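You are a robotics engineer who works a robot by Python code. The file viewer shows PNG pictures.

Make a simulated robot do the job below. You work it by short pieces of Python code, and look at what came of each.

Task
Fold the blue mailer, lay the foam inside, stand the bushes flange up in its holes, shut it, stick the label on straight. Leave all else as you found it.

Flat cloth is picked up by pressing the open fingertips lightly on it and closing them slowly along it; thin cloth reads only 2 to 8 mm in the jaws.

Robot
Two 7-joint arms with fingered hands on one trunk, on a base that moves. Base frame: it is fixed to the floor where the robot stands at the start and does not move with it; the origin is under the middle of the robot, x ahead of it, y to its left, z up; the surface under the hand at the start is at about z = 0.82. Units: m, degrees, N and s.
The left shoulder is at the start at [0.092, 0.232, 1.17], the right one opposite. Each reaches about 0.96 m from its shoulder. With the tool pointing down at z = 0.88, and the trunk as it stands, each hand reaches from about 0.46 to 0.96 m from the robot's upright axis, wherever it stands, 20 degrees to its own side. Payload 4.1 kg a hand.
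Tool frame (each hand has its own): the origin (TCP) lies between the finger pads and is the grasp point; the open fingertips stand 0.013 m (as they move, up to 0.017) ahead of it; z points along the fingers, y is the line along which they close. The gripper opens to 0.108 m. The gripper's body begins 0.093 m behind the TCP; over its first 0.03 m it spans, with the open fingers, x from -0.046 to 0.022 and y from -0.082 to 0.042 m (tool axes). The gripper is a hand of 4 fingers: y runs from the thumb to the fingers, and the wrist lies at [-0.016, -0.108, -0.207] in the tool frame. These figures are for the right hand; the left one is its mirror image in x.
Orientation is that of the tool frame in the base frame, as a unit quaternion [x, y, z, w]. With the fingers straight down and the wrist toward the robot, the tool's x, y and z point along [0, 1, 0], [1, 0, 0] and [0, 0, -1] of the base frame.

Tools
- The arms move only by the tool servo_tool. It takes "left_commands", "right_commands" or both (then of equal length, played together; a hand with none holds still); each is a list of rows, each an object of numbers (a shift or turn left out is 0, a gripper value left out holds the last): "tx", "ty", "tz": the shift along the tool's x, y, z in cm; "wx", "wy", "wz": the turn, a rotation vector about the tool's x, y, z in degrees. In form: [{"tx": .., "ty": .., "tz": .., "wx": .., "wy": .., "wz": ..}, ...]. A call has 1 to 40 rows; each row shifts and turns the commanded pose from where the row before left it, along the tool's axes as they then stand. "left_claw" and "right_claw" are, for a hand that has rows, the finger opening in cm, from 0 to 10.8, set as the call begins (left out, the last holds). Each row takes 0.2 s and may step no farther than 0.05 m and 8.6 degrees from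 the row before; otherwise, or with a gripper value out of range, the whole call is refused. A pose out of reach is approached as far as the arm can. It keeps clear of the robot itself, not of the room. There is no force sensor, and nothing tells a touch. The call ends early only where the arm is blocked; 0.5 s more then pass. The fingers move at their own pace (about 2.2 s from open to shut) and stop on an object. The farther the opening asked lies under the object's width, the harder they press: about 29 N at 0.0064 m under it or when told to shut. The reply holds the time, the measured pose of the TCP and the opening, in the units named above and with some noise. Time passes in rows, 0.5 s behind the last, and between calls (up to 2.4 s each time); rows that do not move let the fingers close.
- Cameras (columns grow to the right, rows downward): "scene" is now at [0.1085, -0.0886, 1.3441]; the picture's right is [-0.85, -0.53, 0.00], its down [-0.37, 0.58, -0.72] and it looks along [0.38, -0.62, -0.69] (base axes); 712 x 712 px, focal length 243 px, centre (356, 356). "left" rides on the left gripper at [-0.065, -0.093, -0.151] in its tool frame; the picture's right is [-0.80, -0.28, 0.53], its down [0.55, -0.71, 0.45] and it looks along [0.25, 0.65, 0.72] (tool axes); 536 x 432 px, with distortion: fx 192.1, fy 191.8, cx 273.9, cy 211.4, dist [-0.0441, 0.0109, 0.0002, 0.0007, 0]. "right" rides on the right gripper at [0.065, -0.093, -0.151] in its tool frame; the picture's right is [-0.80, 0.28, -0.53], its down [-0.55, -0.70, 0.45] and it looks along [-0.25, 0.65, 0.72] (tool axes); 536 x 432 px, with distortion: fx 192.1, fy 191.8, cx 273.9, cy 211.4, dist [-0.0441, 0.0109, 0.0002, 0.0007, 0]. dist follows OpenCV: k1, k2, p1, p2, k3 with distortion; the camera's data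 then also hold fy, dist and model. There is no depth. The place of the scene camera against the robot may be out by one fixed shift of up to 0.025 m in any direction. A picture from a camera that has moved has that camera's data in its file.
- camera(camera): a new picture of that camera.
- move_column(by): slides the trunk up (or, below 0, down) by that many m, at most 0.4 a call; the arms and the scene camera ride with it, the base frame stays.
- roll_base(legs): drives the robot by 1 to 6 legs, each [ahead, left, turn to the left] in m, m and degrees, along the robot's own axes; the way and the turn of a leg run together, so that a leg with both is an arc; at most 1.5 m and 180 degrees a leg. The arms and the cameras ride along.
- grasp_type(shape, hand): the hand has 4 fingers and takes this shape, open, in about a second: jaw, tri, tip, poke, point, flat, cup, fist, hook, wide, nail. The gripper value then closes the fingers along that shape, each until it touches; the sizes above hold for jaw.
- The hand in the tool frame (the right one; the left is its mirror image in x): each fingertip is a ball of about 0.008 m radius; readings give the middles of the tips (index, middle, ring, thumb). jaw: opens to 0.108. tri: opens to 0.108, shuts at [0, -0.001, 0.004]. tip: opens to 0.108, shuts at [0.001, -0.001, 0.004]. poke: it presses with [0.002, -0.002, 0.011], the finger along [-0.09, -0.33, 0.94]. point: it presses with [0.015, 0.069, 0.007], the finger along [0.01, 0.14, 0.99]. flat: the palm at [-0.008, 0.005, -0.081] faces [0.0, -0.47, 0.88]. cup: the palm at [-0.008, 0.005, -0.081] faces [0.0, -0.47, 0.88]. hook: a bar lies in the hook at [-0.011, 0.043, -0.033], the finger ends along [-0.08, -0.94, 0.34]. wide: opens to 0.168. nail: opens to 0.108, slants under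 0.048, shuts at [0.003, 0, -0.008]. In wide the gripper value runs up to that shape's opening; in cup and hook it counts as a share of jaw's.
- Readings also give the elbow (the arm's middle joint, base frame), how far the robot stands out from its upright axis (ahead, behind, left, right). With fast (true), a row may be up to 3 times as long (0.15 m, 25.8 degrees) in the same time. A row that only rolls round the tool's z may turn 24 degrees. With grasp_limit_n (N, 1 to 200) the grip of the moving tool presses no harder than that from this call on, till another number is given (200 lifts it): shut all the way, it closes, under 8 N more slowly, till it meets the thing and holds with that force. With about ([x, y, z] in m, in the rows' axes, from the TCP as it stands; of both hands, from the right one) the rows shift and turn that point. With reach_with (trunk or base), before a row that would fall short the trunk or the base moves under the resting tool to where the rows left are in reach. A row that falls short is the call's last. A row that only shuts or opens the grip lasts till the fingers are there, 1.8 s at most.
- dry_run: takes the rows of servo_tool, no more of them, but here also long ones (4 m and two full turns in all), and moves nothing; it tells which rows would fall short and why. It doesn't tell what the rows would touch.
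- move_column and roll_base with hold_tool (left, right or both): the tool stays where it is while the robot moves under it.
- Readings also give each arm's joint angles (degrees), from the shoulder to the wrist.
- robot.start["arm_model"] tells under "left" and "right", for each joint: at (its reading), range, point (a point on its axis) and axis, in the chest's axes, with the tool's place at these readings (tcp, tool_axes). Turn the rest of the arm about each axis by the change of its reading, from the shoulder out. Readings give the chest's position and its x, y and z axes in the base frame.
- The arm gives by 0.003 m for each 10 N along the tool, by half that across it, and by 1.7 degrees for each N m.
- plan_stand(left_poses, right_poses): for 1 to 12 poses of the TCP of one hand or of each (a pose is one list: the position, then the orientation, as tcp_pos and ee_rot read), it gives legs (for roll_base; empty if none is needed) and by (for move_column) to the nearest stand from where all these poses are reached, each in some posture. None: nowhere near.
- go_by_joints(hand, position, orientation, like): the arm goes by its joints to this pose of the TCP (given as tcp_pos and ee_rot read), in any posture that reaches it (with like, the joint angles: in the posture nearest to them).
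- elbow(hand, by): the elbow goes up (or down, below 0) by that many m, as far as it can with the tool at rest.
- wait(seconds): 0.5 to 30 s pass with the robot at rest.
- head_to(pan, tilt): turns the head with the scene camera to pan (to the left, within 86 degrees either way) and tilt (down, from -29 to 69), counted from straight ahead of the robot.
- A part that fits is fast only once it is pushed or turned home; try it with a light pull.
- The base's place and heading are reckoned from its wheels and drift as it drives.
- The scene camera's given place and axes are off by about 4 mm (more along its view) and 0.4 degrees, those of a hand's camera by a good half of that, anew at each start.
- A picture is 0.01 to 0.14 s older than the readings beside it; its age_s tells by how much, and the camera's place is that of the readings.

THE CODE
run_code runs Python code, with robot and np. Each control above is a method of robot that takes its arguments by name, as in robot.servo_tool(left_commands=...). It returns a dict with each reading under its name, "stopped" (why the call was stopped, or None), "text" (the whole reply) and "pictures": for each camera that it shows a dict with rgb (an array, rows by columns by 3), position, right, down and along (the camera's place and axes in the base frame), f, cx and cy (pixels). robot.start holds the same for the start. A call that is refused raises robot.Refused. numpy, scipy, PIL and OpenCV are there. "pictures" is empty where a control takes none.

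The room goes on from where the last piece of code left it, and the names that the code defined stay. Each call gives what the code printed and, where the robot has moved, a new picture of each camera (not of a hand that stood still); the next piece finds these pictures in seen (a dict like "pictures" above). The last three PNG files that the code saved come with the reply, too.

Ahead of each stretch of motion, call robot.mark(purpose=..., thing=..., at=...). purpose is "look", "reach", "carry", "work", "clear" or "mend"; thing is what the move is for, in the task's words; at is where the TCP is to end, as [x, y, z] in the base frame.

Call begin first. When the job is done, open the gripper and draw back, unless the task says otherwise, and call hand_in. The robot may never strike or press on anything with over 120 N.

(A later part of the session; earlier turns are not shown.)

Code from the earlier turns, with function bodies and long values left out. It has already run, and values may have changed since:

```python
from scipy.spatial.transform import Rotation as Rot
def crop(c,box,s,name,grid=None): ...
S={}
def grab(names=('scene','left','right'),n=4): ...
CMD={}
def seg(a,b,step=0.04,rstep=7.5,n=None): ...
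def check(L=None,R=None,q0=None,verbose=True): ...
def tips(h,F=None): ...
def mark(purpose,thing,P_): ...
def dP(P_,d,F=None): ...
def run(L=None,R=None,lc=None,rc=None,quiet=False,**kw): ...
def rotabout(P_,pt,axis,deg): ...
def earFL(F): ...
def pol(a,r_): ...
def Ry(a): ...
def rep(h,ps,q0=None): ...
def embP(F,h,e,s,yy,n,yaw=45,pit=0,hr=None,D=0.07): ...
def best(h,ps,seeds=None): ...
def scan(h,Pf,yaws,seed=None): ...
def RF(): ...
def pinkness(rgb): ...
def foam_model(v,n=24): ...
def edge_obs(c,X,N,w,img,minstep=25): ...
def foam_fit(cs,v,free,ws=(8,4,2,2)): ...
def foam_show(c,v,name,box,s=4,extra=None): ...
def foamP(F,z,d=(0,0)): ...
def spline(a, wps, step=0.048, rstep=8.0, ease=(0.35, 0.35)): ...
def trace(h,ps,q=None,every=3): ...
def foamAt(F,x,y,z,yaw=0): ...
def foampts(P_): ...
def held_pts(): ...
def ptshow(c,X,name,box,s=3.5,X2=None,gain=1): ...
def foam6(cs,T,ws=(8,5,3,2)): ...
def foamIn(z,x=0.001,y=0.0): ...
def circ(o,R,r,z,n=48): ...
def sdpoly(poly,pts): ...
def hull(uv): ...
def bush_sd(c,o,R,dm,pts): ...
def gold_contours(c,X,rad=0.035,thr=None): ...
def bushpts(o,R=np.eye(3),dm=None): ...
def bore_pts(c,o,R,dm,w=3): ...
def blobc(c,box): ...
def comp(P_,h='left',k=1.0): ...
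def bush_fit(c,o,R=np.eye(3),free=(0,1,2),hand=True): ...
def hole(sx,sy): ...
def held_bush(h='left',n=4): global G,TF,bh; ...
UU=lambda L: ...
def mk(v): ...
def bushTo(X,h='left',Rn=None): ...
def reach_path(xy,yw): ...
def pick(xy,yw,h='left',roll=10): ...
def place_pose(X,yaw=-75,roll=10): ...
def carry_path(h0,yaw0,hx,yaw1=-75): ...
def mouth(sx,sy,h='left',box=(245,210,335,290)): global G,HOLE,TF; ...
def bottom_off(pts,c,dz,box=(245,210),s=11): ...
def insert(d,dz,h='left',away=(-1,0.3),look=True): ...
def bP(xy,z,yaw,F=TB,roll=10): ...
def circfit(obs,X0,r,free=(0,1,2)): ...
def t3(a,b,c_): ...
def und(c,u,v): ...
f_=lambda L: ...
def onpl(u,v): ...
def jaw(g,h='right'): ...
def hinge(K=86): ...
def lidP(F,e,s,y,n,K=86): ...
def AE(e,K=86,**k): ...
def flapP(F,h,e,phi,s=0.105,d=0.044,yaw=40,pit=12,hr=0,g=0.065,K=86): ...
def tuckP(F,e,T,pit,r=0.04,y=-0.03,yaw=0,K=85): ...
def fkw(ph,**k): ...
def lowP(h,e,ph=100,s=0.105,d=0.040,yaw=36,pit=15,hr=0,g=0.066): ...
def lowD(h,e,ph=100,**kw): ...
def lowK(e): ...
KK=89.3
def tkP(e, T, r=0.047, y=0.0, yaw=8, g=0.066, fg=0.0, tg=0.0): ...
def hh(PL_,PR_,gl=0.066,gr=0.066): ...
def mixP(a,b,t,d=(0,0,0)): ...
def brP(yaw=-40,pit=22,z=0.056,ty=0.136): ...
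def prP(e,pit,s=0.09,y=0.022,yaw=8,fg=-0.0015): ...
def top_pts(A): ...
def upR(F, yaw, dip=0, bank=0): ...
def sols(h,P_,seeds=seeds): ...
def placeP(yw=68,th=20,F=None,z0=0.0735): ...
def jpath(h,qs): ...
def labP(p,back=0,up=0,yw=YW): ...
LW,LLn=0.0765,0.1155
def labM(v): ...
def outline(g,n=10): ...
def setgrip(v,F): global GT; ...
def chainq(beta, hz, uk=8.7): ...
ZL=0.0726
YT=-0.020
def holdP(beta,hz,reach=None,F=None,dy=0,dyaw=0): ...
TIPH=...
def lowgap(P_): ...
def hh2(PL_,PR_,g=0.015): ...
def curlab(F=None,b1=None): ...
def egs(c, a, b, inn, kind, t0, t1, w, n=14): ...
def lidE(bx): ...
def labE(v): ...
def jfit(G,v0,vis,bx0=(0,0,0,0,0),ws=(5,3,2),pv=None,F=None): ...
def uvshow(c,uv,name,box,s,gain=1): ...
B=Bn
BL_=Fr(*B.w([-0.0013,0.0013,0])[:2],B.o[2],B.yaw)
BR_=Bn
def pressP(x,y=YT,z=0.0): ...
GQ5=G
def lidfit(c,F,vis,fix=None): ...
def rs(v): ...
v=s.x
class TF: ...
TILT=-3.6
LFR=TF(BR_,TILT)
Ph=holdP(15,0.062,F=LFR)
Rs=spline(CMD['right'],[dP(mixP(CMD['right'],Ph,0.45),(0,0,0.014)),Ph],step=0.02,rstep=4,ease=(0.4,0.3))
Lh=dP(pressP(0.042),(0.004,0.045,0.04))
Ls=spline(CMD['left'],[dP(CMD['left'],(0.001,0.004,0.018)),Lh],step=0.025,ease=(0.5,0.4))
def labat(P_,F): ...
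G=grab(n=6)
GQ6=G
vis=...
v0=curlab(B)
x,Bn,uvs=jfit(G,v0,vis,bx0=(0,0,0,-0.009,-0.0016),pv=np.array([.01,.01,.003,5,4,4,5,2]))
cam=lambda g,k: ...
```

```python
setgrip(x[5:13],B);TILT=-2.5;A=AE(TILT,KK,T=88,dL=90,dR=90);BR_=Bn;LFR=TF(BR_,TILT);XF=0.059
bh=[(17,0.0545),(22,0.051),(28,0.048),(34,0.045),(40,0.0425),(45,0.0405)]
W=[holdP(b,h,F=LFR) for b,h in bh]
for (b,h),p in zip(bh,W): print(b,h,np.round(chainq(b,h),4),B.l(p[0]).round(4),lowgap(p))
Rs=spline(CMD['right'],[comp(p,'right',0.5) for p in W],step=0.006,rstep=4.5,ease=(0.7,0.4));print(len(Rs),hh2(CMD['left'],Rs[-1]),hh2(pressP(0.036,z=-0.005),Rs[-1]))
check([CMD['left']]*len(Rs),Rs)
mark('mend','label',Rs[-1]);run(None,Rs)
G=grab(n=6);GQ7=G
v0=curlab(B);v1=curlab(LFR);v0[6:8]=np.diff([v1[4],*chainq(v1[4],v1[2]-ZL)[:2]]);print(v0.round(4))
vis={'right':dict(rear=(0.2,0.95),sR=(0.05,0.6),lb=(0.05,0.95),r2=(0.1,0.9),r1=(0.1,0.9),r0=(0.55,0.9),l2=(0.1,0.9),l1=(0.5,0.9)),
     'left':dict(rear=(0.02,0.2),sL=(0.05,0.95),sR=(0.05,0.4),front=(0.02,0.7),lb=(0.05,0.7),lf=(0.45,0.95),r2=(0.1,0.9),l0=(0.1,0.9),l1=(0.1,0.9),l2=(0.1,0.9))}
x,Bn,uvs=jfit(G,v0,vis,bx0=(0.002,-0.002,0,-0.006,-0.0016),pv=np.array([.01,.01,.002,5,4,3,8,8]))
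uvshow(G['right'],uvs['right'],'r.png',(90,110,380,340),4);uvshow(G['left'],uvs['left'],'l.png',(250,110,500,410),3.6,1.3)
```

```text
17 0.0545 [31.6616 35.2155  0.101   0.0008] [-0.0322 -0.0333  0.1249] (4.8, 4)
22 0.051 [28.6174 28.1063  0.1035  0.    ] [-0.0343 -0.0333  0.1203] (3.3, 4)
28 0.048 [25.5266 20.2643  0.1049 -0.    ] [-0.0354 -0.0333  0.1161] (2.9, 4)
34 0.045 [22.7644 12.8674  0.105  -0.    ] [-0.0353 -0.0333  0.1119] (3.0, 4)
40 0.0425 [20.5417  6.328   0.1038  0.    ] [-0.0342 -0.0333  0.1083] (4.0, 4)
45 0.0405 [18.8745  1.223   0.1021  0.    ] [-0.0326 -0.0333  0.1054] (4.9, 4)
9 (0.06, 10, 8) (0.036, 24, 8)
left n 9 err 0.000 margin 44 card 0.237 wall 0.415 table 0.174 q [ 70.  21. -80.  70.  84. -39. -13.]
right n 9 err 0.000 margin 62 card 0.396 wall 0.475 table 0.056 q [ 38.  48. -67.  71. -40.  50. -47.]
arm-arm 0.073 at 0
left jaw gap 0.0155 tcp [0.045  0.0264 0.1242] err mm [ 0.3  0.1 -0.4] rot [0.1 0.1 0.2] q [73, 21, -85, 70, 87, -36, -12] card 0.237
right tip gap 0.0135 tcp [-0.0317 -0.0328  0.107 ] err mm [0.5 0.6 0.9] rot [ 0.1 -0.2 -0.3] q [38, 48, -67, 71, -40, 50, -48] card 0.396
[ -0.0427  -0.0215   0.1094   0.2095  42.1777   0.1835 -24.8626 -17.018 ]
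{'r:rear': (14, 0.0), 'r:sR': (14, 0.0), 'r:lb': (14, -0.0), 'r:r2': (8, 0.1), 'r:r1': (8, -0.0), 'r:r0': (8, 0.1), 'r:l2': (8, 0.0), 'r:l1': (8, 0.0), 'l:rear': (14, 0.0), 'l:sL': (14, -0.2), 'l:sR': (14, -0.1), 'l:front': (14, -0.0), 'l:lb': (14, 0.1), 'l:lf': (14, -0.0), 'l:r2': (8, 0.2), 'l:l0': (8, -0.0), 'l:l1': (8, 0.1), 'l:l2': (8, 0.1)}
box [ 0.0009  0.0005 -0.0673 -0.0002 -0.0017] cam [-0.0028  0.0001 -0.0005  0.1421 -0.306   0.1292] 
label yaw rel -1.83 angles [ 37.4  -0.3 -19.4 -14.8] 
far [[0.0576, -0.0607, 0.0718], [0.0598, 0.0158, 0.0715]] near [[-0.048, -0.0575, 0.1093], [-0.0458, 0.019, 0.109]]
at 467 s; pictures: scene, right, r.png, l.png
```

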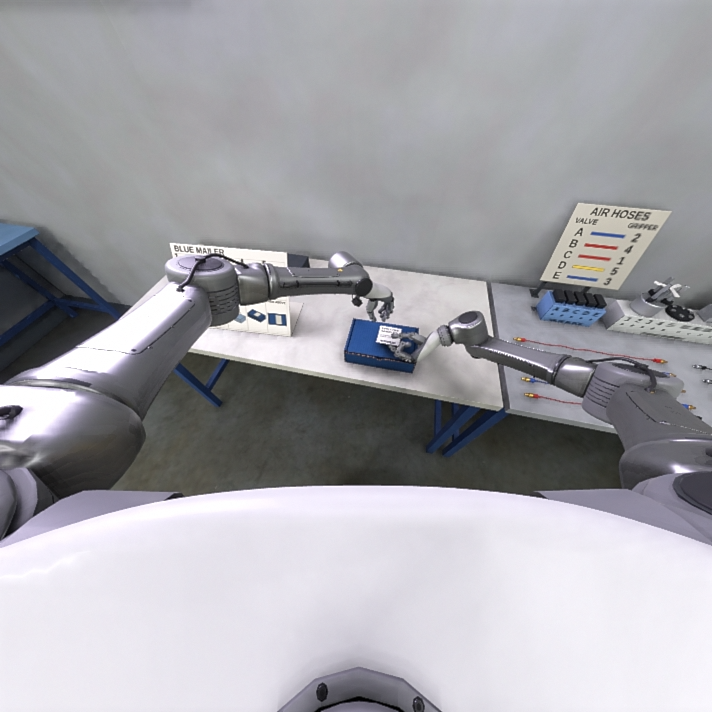

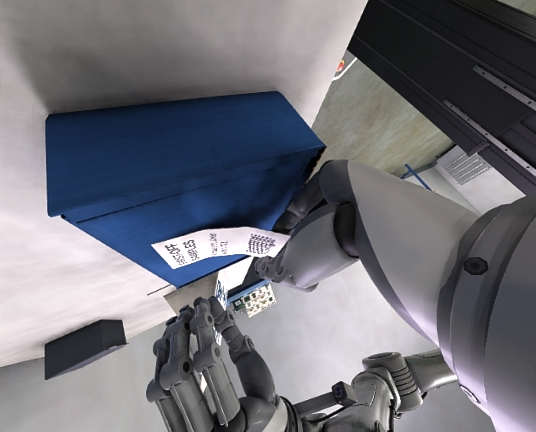

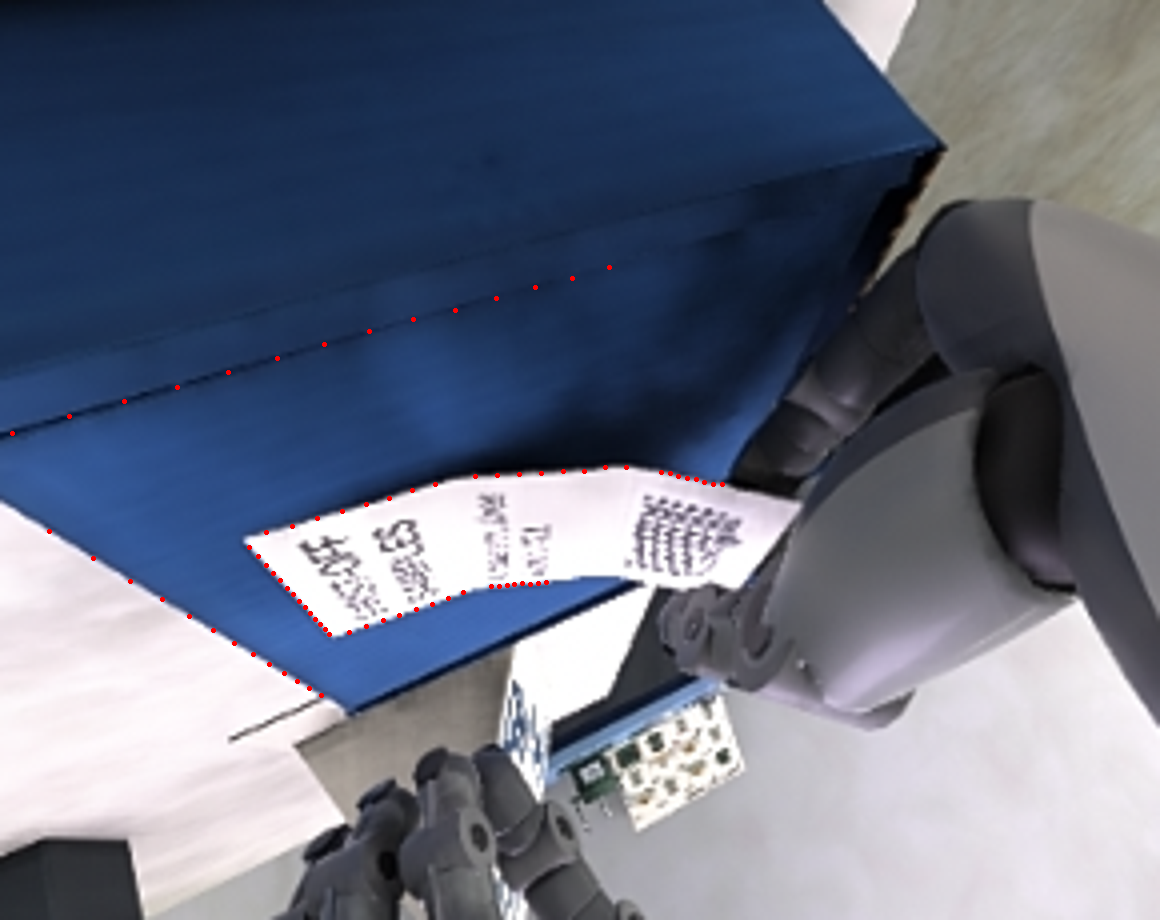

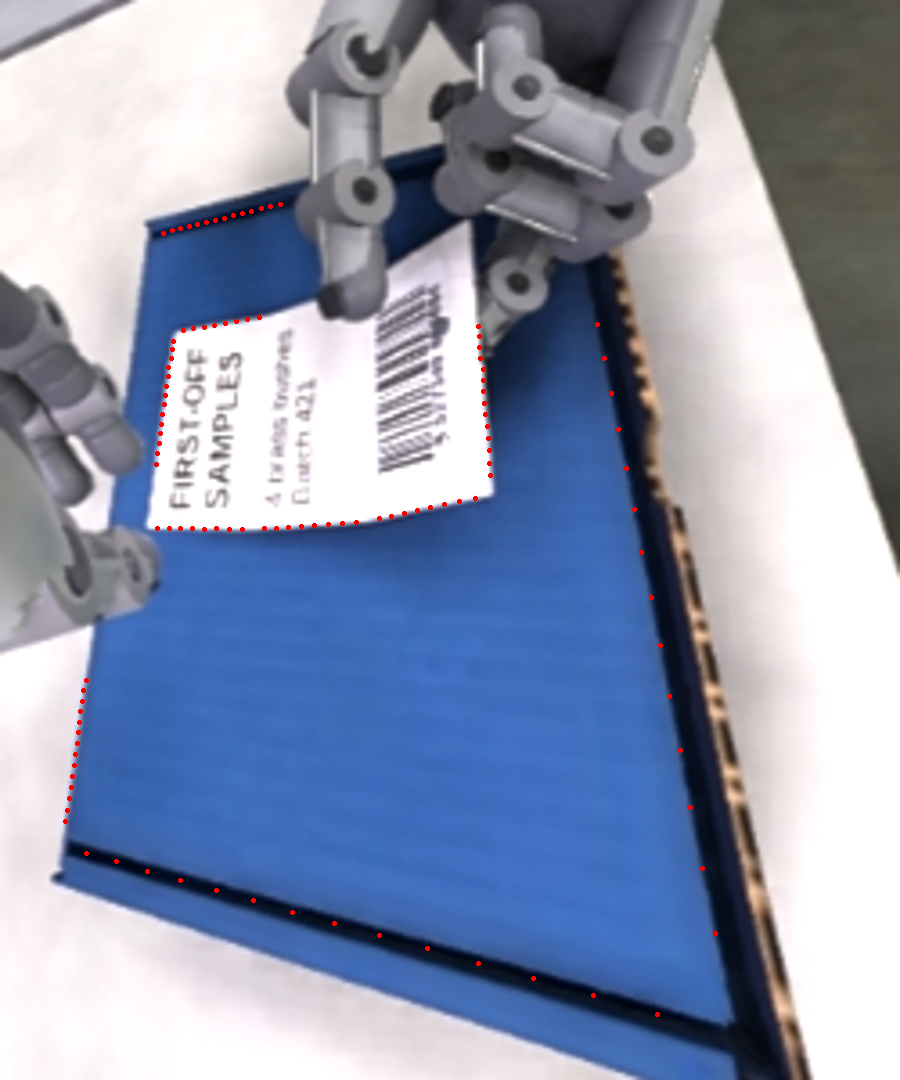

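```python
BR_=Bn;LFR=TF(BR_,TILT);x7=x.copy()
P1=dP(rotabout(CMD['right'],BR_.w([0.0,-0.02,0.08]),[0,0,1],2.0),(0.0,0.0005,-0.002))
print(lowgap(P1));run(None,seg(CMD['right'],P1,n=2))
G=grab(n=6);GQ8=G
v0=x7[5:13].copy();v0[3]+=1.9;v0[1]-=0.001;v0[2]-=0.002
x,Bn,uvs=jfit(G,v0,vis,bx0=x7[:5],pv=np.array([.01,.01,.002,5,4,3,8,8]))
uvshow(G['right'],uvs['right'],'r.png',(90,150,340,320),4.5);uvshow(G['left'],uvs['left'],'l.png',(250,110,500,410),3.6,1.3)
```

```text
(2.7, 4)
left jaw gap 0.0155 tcp [0.0451 0.0265 0.1241] err mm [ 0.4  0.2 -0.5] rot [0.1 0.1 0.2] q [73, 21, -85, 70, 87, -36, -12] card 0.236
right tip gap 0.0123 tcp [-0.0293 -0.033   0.1029] err mm [ 2.3  1.  -1.2] rot [ 0.3 -0.4 -0.2] q [39, 47, -68, 69, -40, 52, -49] card 0.397
{'r:rear': (14, 0.0), 'r:sR': (14, -0.1), 'r:lb': (14, -0.1), 'r:r2': (8, 0.1), 'r:r1': (8, -0.2), 'r:r0': (8, 0.1), 'r:l2': (8, -0.0), 'r:l1': (8, 0.0), 'l:rear': (14, 0.0), 'l:sL': (14, -0.1), 'l:sR': (14, -0.0), 'l:front': (14, 0.0), 'l:lb': (14, 0.1), 'l:lf': (14, -0.0), 'l:r2': (8, 0.3), 'l:l0': (8, -0.1), 'l:l1': (8, 0.1), 'l:l2': (8, 0.3)}
box [ 0.0005 -0.0018 -0.1021 -0.0002 -0.0019] cam [-0.0023  0.0024 -0.0005  0.2047 -0.4449  0.1263] 
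label yaw rel -0.29 angles [ 37.   -0.7 -20.  -15.8] 
far [[0.0602, -0.0594, 0.0716], [0.06, 0.0171, 0.0709]] near [[-0.0459, -0.0593, 0.107], [-0.046, 0.0172, 0.1063]]
at 468 s; pictures: scene, r.png, l.png
```

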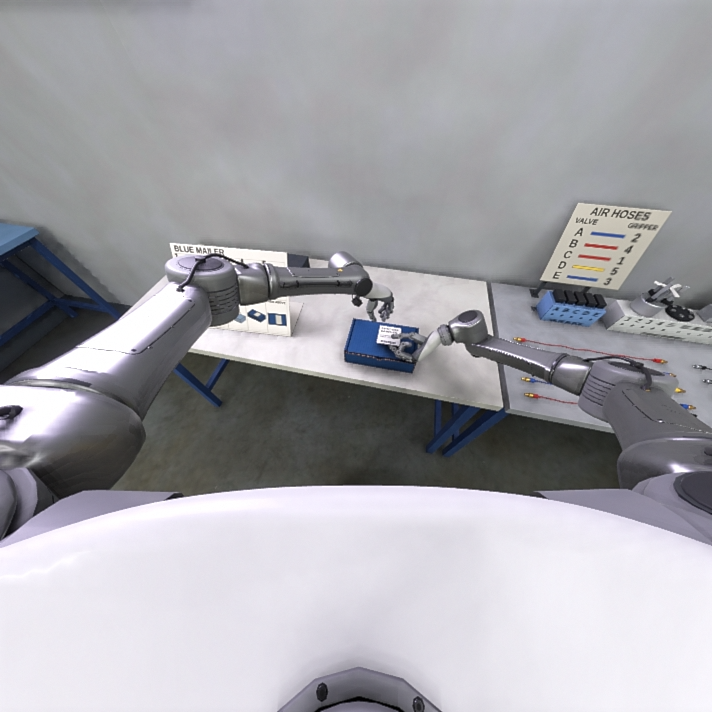

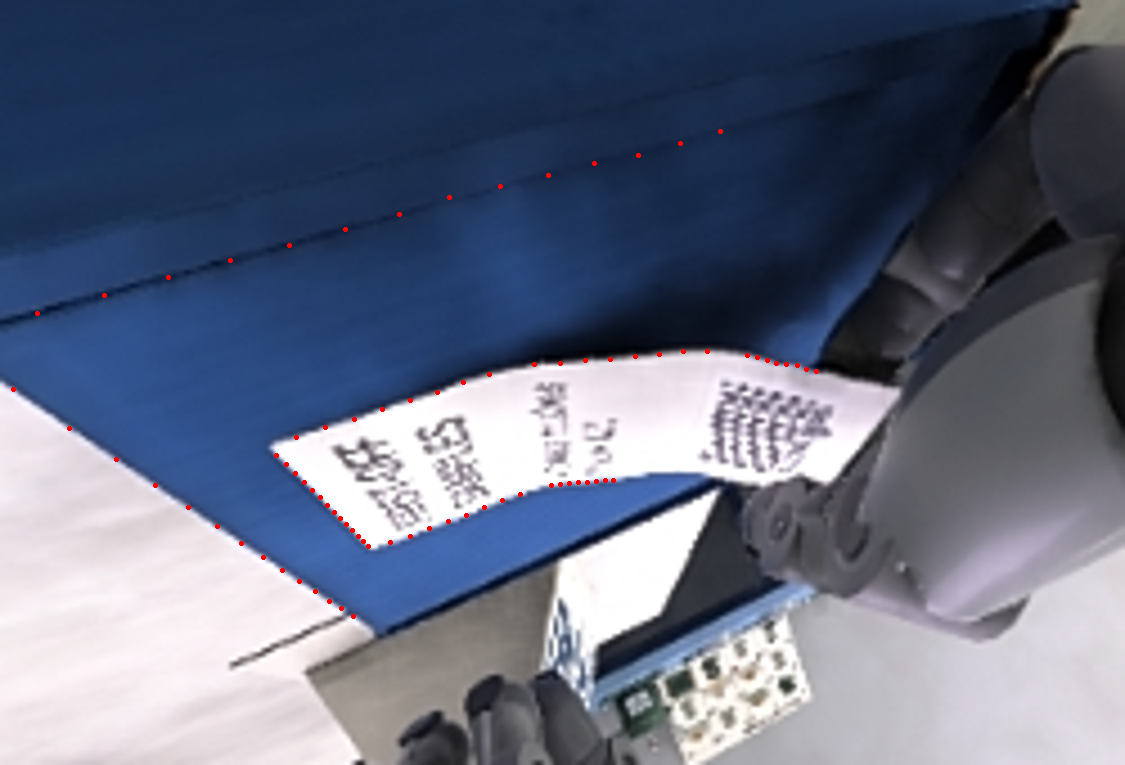

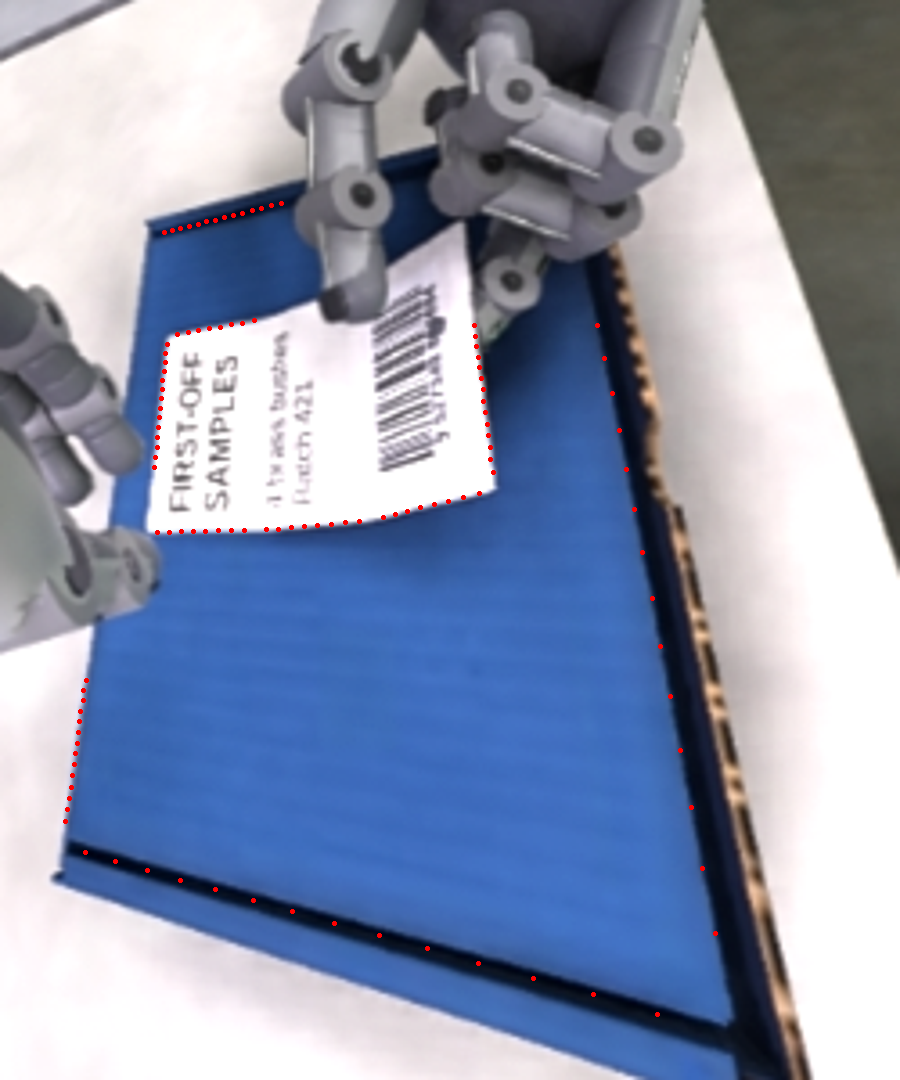

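```python
x8=x.copy();BR_=Bn;LFR=TF(BR_,TILT)
Ls=spline(CMD['left'],[comp(pressP(0.039,z=0.02)),comp(pressP(0.039,z=0.005))],step=0.025,ease=(0.35,0.25));Ls+=[comp(pressP(0.039,z=z)) for z in(0.001,-0.002,-0.005,-0.0075,-0.0075)]
print(hh2(Ls[-1],CMD['right']))
mark('work','label',Ls[-1]);run(Ls,None);print(tips('left',BL_).round(4),np.round(S['left_fingertips'],4))
G=grab(n=4);GQ9=G
vv=x[5:13].copy();ptshow(G['right'],B.w(outline(labM(vv))),'r.png',(90,150,340,320),4.5);ptshow(G['left'],B.w(outline(labM(vv))+x[13:16]),'l.png',(220,130,480,380),4,gain=1.3)
```

```text
(0.038, 24, 8)
left jaw gap 0.0156 tcp [ 0.0381 -0.0201  0.083 ] err mm [ 0.8 -1.2  5.4] rot [-0.2  0.3  0.2] q [70, 14, -85, 62, 84, -34, -12] card 0.266
right tip gap 0.0125 tcp [-0.0311 -0.0351  0.1045] err mm [ 0.6 -1.1  0.4] rot [ 0.3 -0.4 -0.2] q [39, 47, -68, 68, -40, 52, -49] card 0.397
[[ 0.0386 -0.0381  0.0784]
 [ 0.0546 -0.03    0.0793]
 [ 0.0705 -0.0223  0.0818]
 [ 0.0302 -0.0064  0.0796]] [[-0.009   0.0141  0.0046]
 [ 0.0089  0.015   0.0038]
 [ 0.0266  0.0163  0.0014]
 [-0.0005 -0.0176  0.0033]]
at 470 s; pictures: scene, left, r.png, l.png
```

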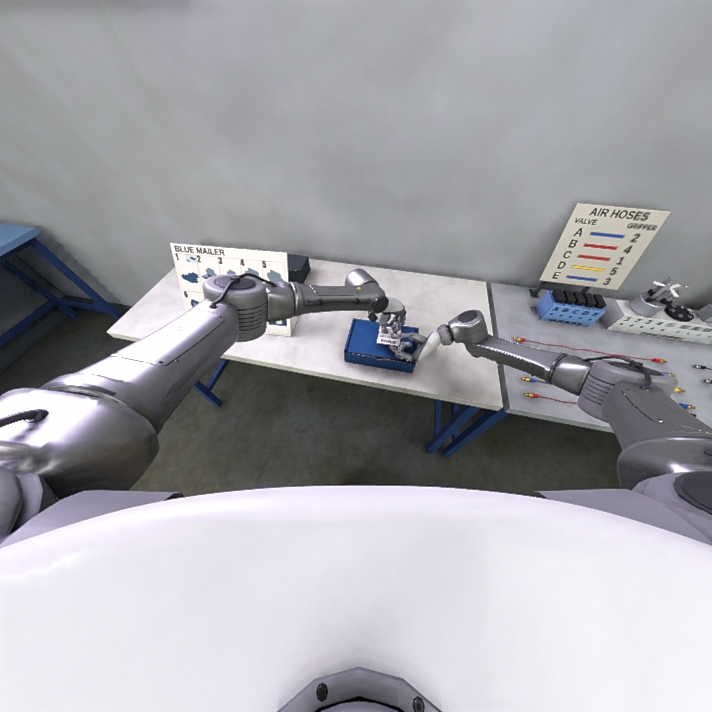

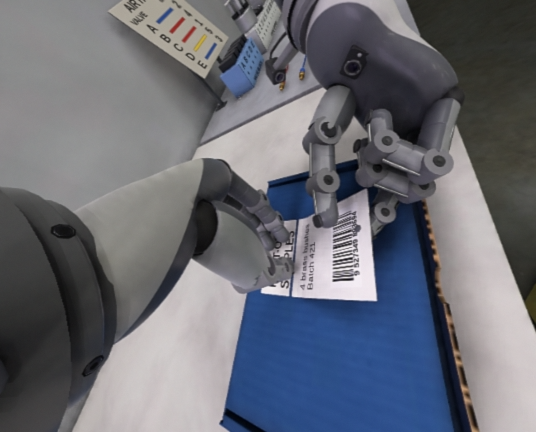

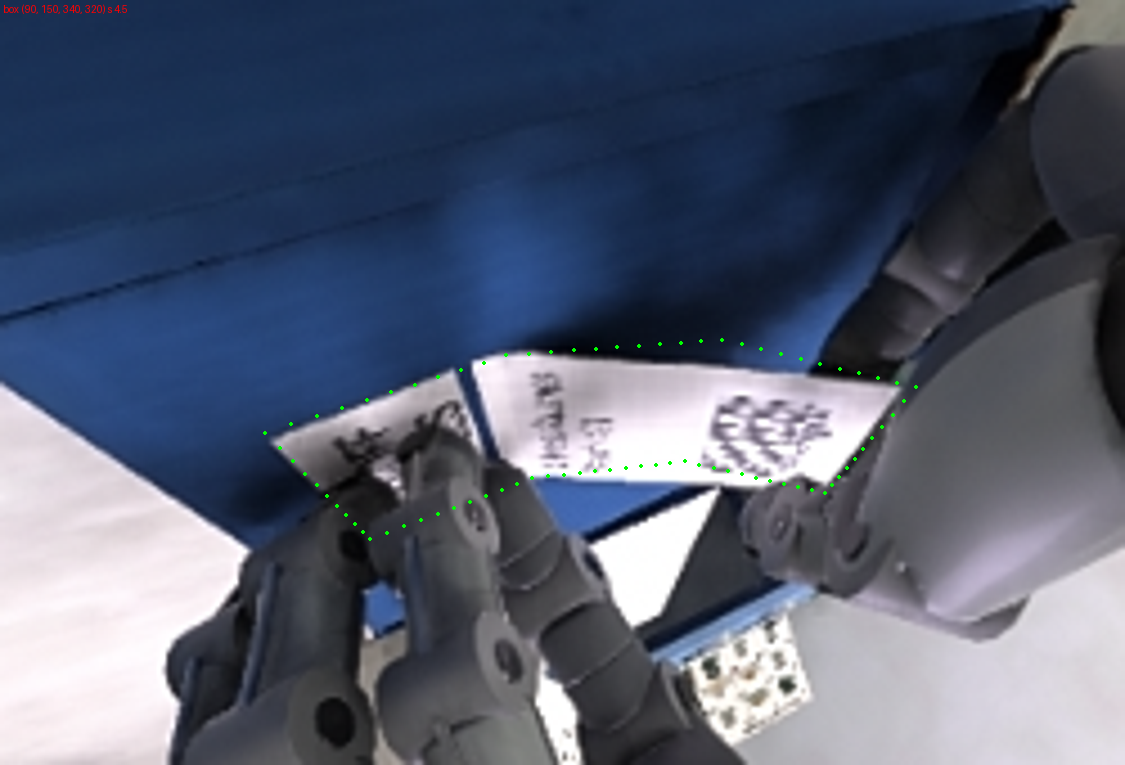

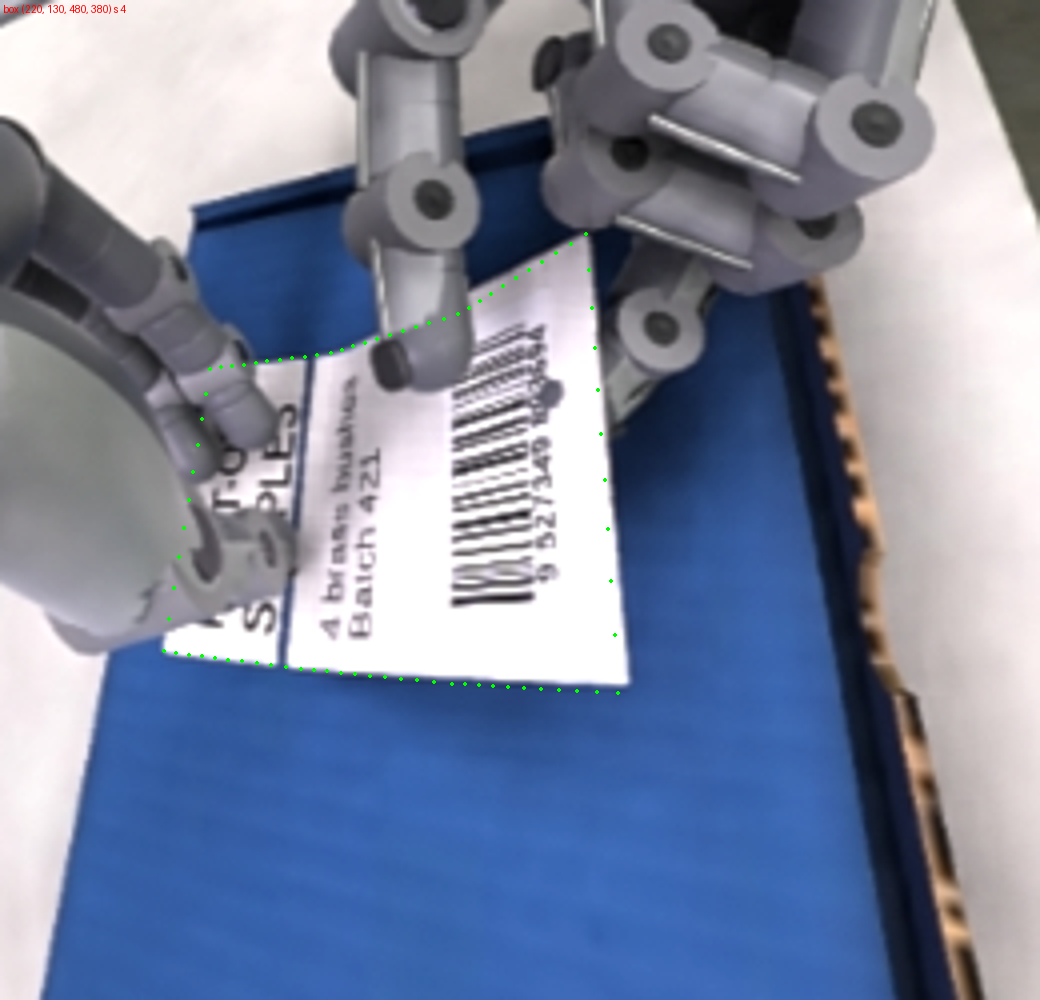

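```python
mark('clear','label',CMD['right']);run(None,[CMD['right']],rc=3.4);print(np.round(S['right_fingertips'],4),S['time'])
G=grab(n=4);GQ10=G
ptshow(G['right'],B.w(outline(labM(vv))),'r.png',(90,150,340,320),4.5);ptshow(G['left'],B.w(outline(labM(vv))+x[13:16]),'l.png',(220,130,480,380),4,gain=1.3)
```

```text
left jaw gap 0.0141 tcp [ 0.0381 -0.0199  0.0832] err mm [ 0.8 -1.   5.6] rot [-0.2  0.3  0.1] q [70, 14, -85, 62, 84, -34, -12] card 0.266
right tip gap 0.0328 tcp [-0.0313 -0.0339  0.1051] err mm [0.4 0.1 1. ] rot [ 0.3 -0.4 -0.2] q [39, 47, -68, 68, -40, 53, -49] card 0.396
[[ 0.0008  0.0251  0.0035]
 [-0.008  -0.0049 -0.0511]
 [-0.027  -0.0084 -0.0592]
 [-0.0022 -0.0253  0.0033]] 471.5
at 472 s; pictures: scene, right, r.png, l.png
```

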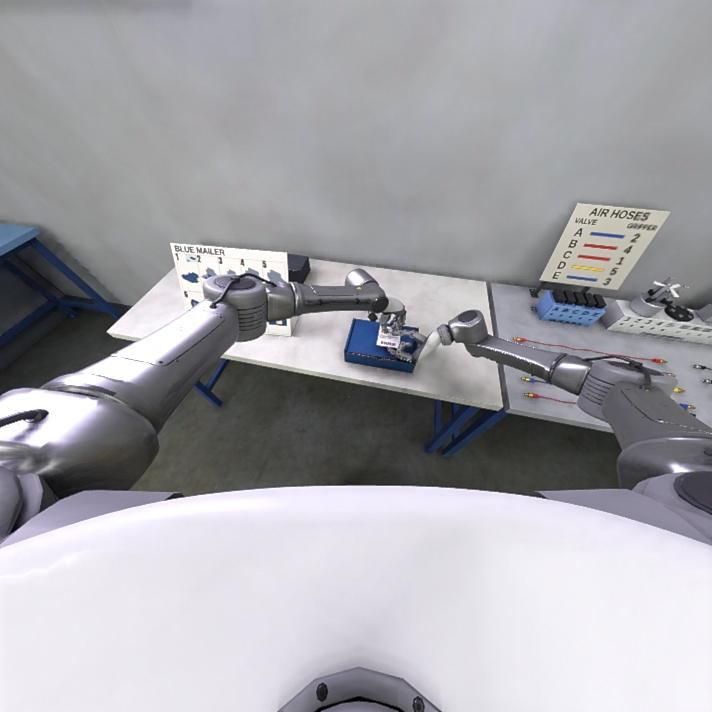

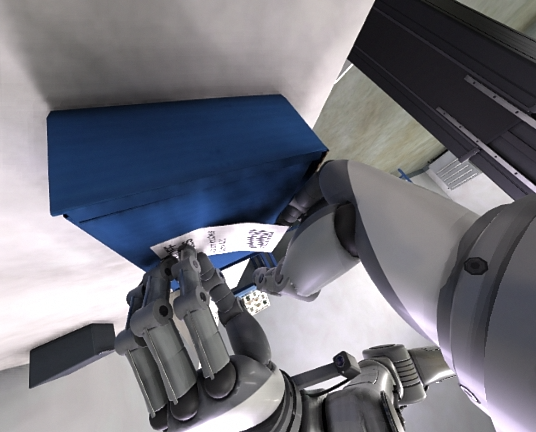

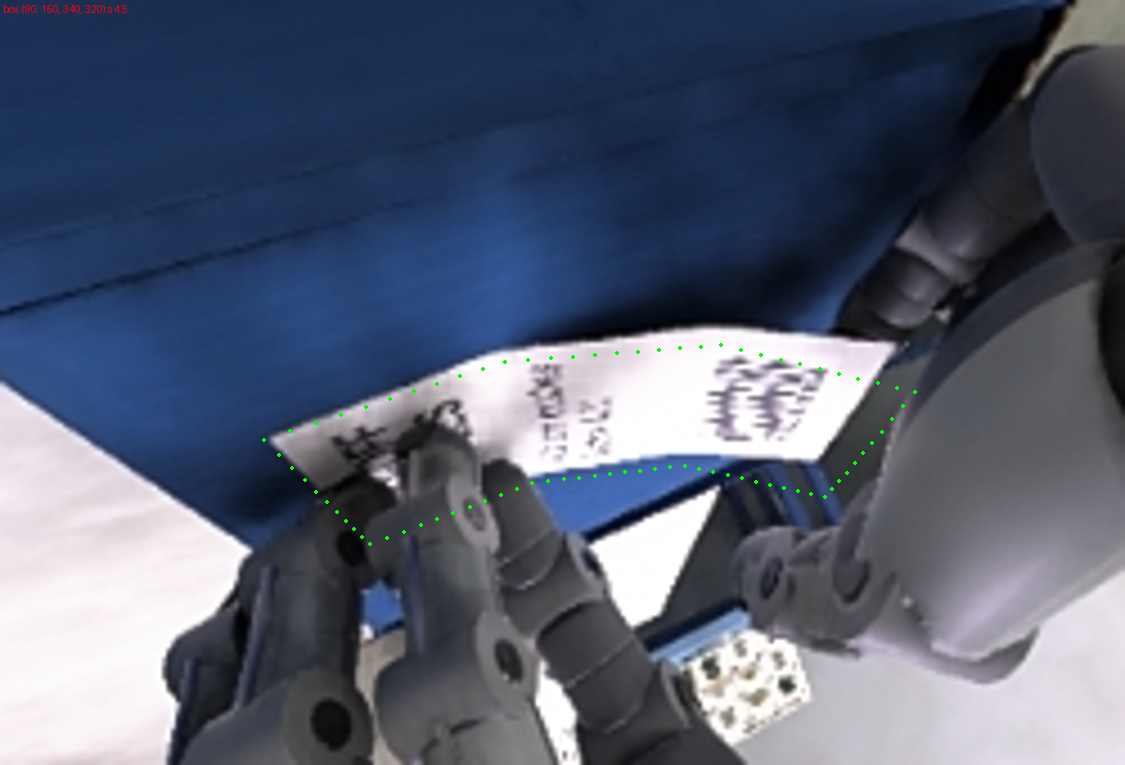

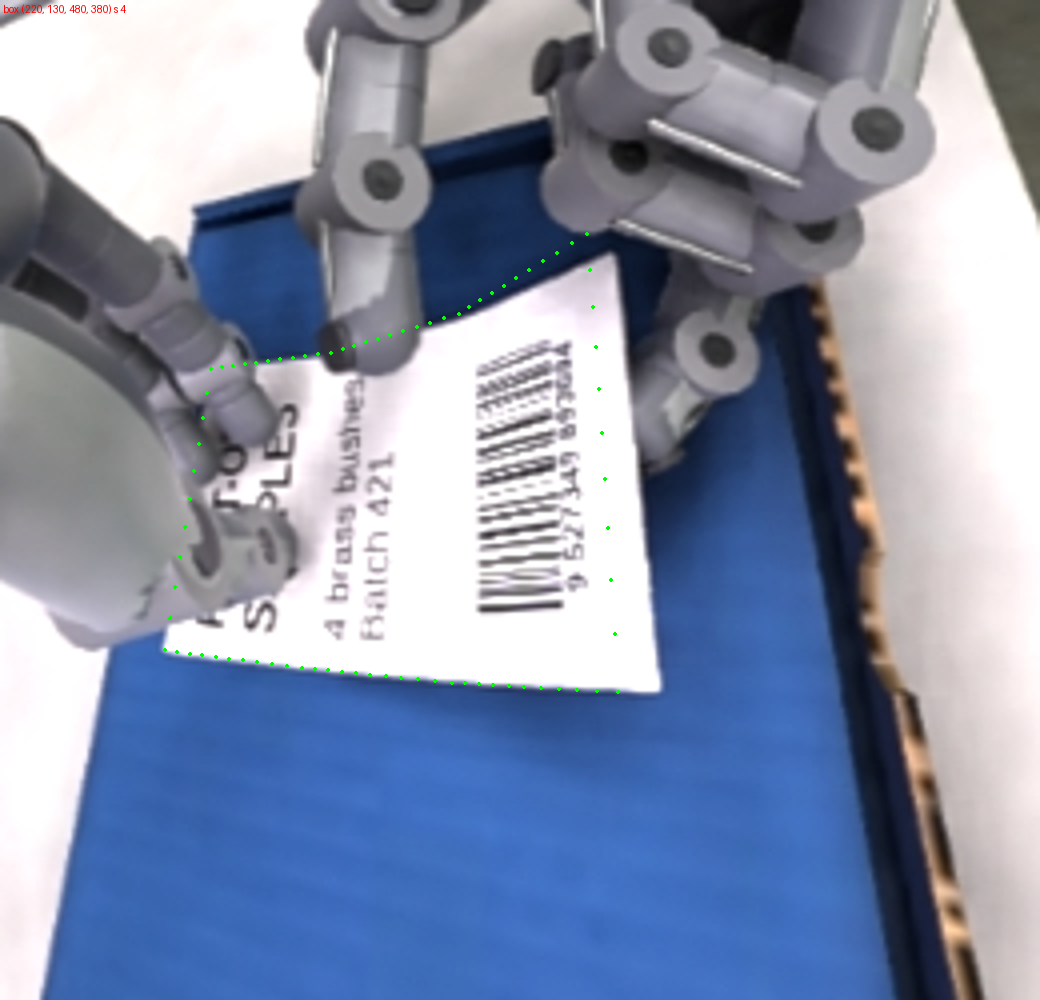

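```python
P0=CMD['right']
Rs=[dP(P0,d) for d in[(-0.002,0,0.0005),(-0.006,0,0.001),(-0.012,0,0.002),(-0.019,0,0.003),(-0.026,0,0.005)]]
run(None,Rs)
G=grab(n=4);GQ11=G
flat=np.r_[0.060-LLn,-0.021,ZL,-0.3,0,0,0,0];LFL=TF(BL_,TILT)
ptshow(G['right'],LFR.w(outline(labM(flat))),'r.png',(70,150,320,320),4.5);ptshow(G['left'],LFL.w(outline(labM(flat))),'l.png',(220,130,480,380),4,gain=1.3)
```

```text
left jaw gap 0.013 tcp [ 0.0373 -0.0198  0.0834] err mm [-0.  -0.9  5.8] rot [-0.3  0.3  0.1] q [70, 14, -85, 62, 84, -33, -12] card 0.267
right tip gap 0.0328 tcp [-0.058  -0.0332  0.1085] err mm [-0.3  0.9 -0.6] rot [ 0.3 -0.4 -0.2] q [37, 50, -67, 75, -42, 49, -47] card 0.401
at 473 s; pictures: scene, right, r.png, l.png
```

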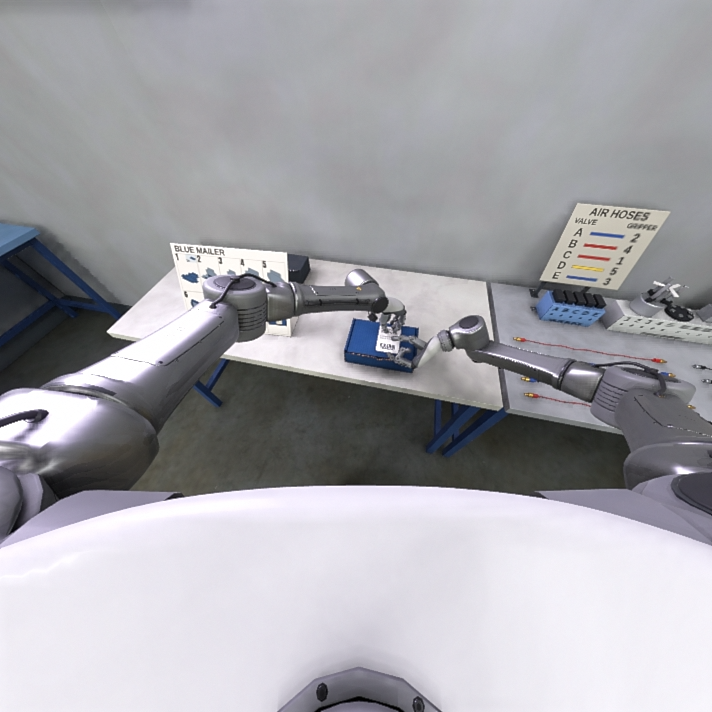

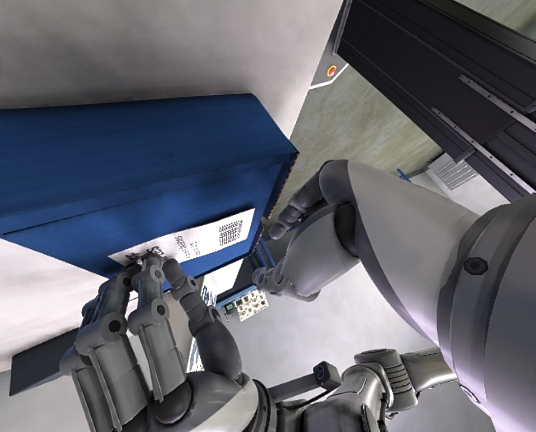

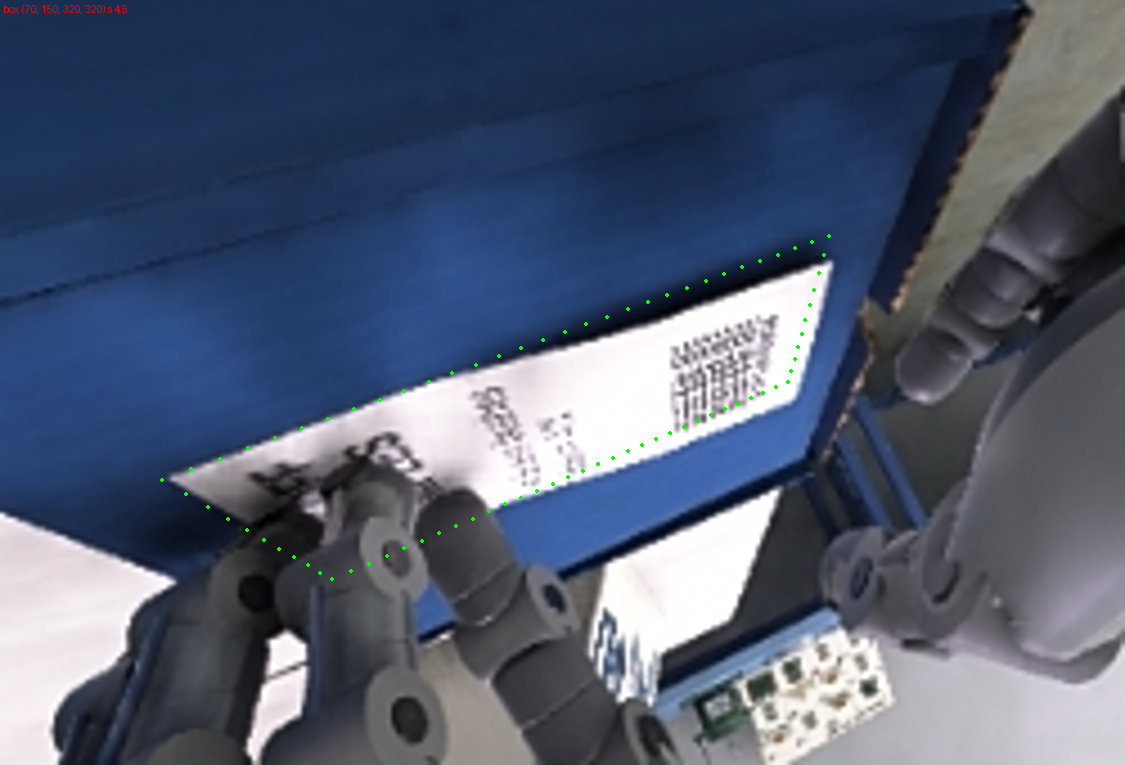

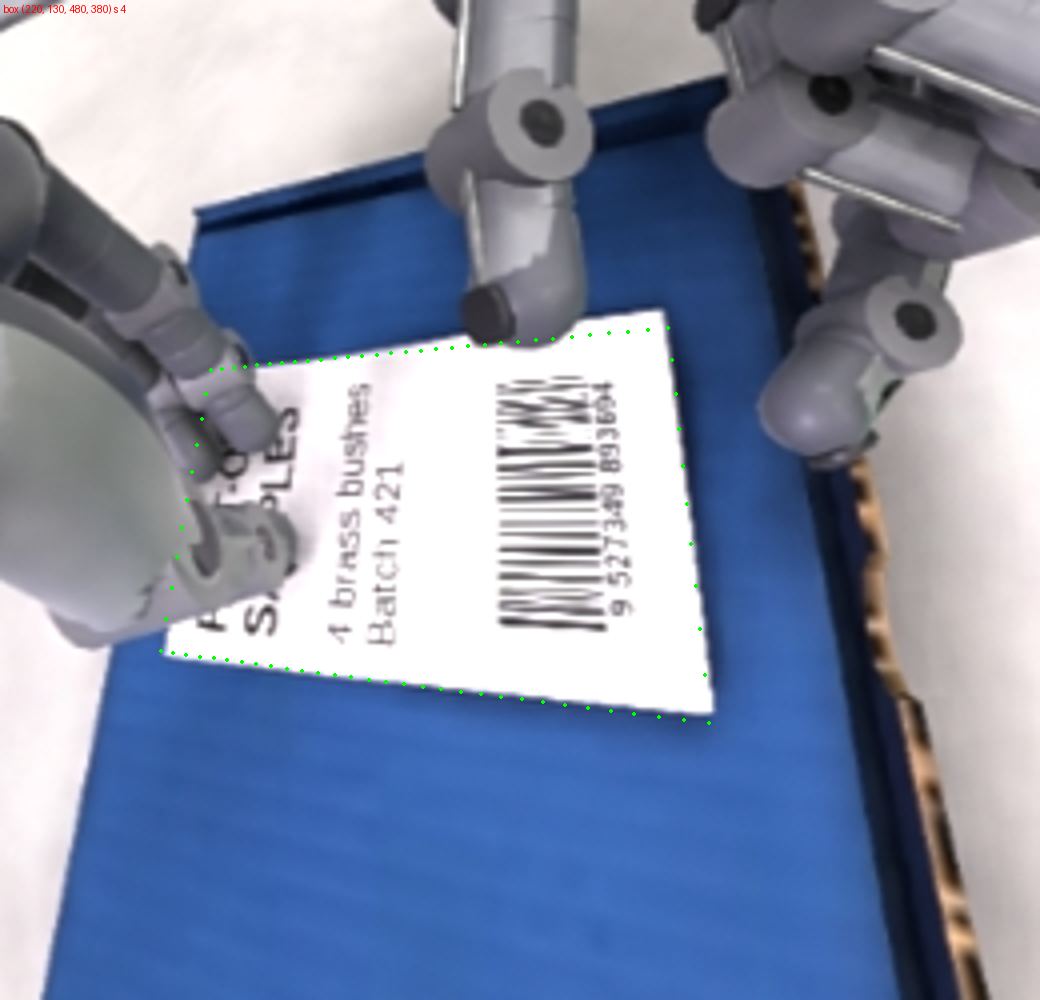

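```python
P0=CMD['right']
Pr=(B.w([-0.105,-0.16,0.135]),B.R@Ry(-14)@B.R.T@P0[1])
Rs=spline(P0,[dP(P0,(-0.018,-0.015,0.012)),Pr],step=0.035,rstep=5)
def dab(xx,y=YT):
    dz=-(0.039-xx)*0.046
    return [pressP(xx,y,z=dz+z) for z in(0.009,0.003,-0.002,-0.0055,-0.0075,-0.0075,-0.0075)]
def hop(a,xx0,xx,y=YT):
    return [dP(a,(0,0,0.005)),dP(a,(-0.002,0,0.013)),pressP(xx0*0.7+xx*0.3,y,z=0.012),pressP(xx0*0.25+xx*0.75,y,z=0.012)]+dab(xx,y)
L1=hop(CMD['left'],0.039,0.0);L2=hop(L1[-1],0.0,-0.039)
Ls=[CMD['left']]*2+L1+L2
print([hh2(l,Rs[min(i,len(Rs)-1)])[0] for i,l in enumerate(Ls)]);check(Ls,Rs)
mark('work','label',Ls[-1]);run(Ls,Rs);print(tips('left',BL_).round(4))
G=grab(n=4);GQ12=G
ptshow(G['right'],LFR.w(outline(labM(flat))),'r.png',(100,150,300,320),5.5);ptshow(G['left'],LFL.w(outline(labM(flat))),'l.png',(150,130,410,380),4,gain=1.3)
```

```text
[0.068, 0.087, 0.116, 0.135, 0.141, 0.135, 0.128, 0.128, 0.127, 0.127, 0.126, 0.126, 0.126, 0.127, 0.126, 0.119, 0.107, 0.102, 0.102, 0.102, 0.102, 0.102, 0.102, 0.102]
left n 24 err 0.000 margin 36 card 0.265 wall 0.420 table 0.123 q [ 59.  21. -80.  83.  59. -40.   6.]
right n 6 err 0.000 margin 53 card 0.414 wall 0.506 table 0.076 q [ 21.  66. -57.  90. -42.  45. -63.]
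arm-arm 0.074 at 0
left jaw gap 0.016 tcp [-0.0408 -0.0202  0.0793] err mm [-0.5 -1.5  5.8] rot [0.1 0.5 0.3] q [66, 23, -90, 85, 60, -32, 14] card 0.301
right tip gap 0.0328 tcp [-0.104  -0.1599  0.1374] err mm [1.  0.1 2.4] rot [ 0.1 -0.2  0.1] q [21, 66, -58, 90, -41, 45, -64] card 0.538
[[-0.0393 -0.0383  0.0752]
 [-0.0237 -0.0303  0.0756]
 [-0.0083 -0.0225  0.0781]
 [-0.0467 -0.0068  0.0762]]
at 478 s; pictures: scene, right, left, r.png, l.png
```

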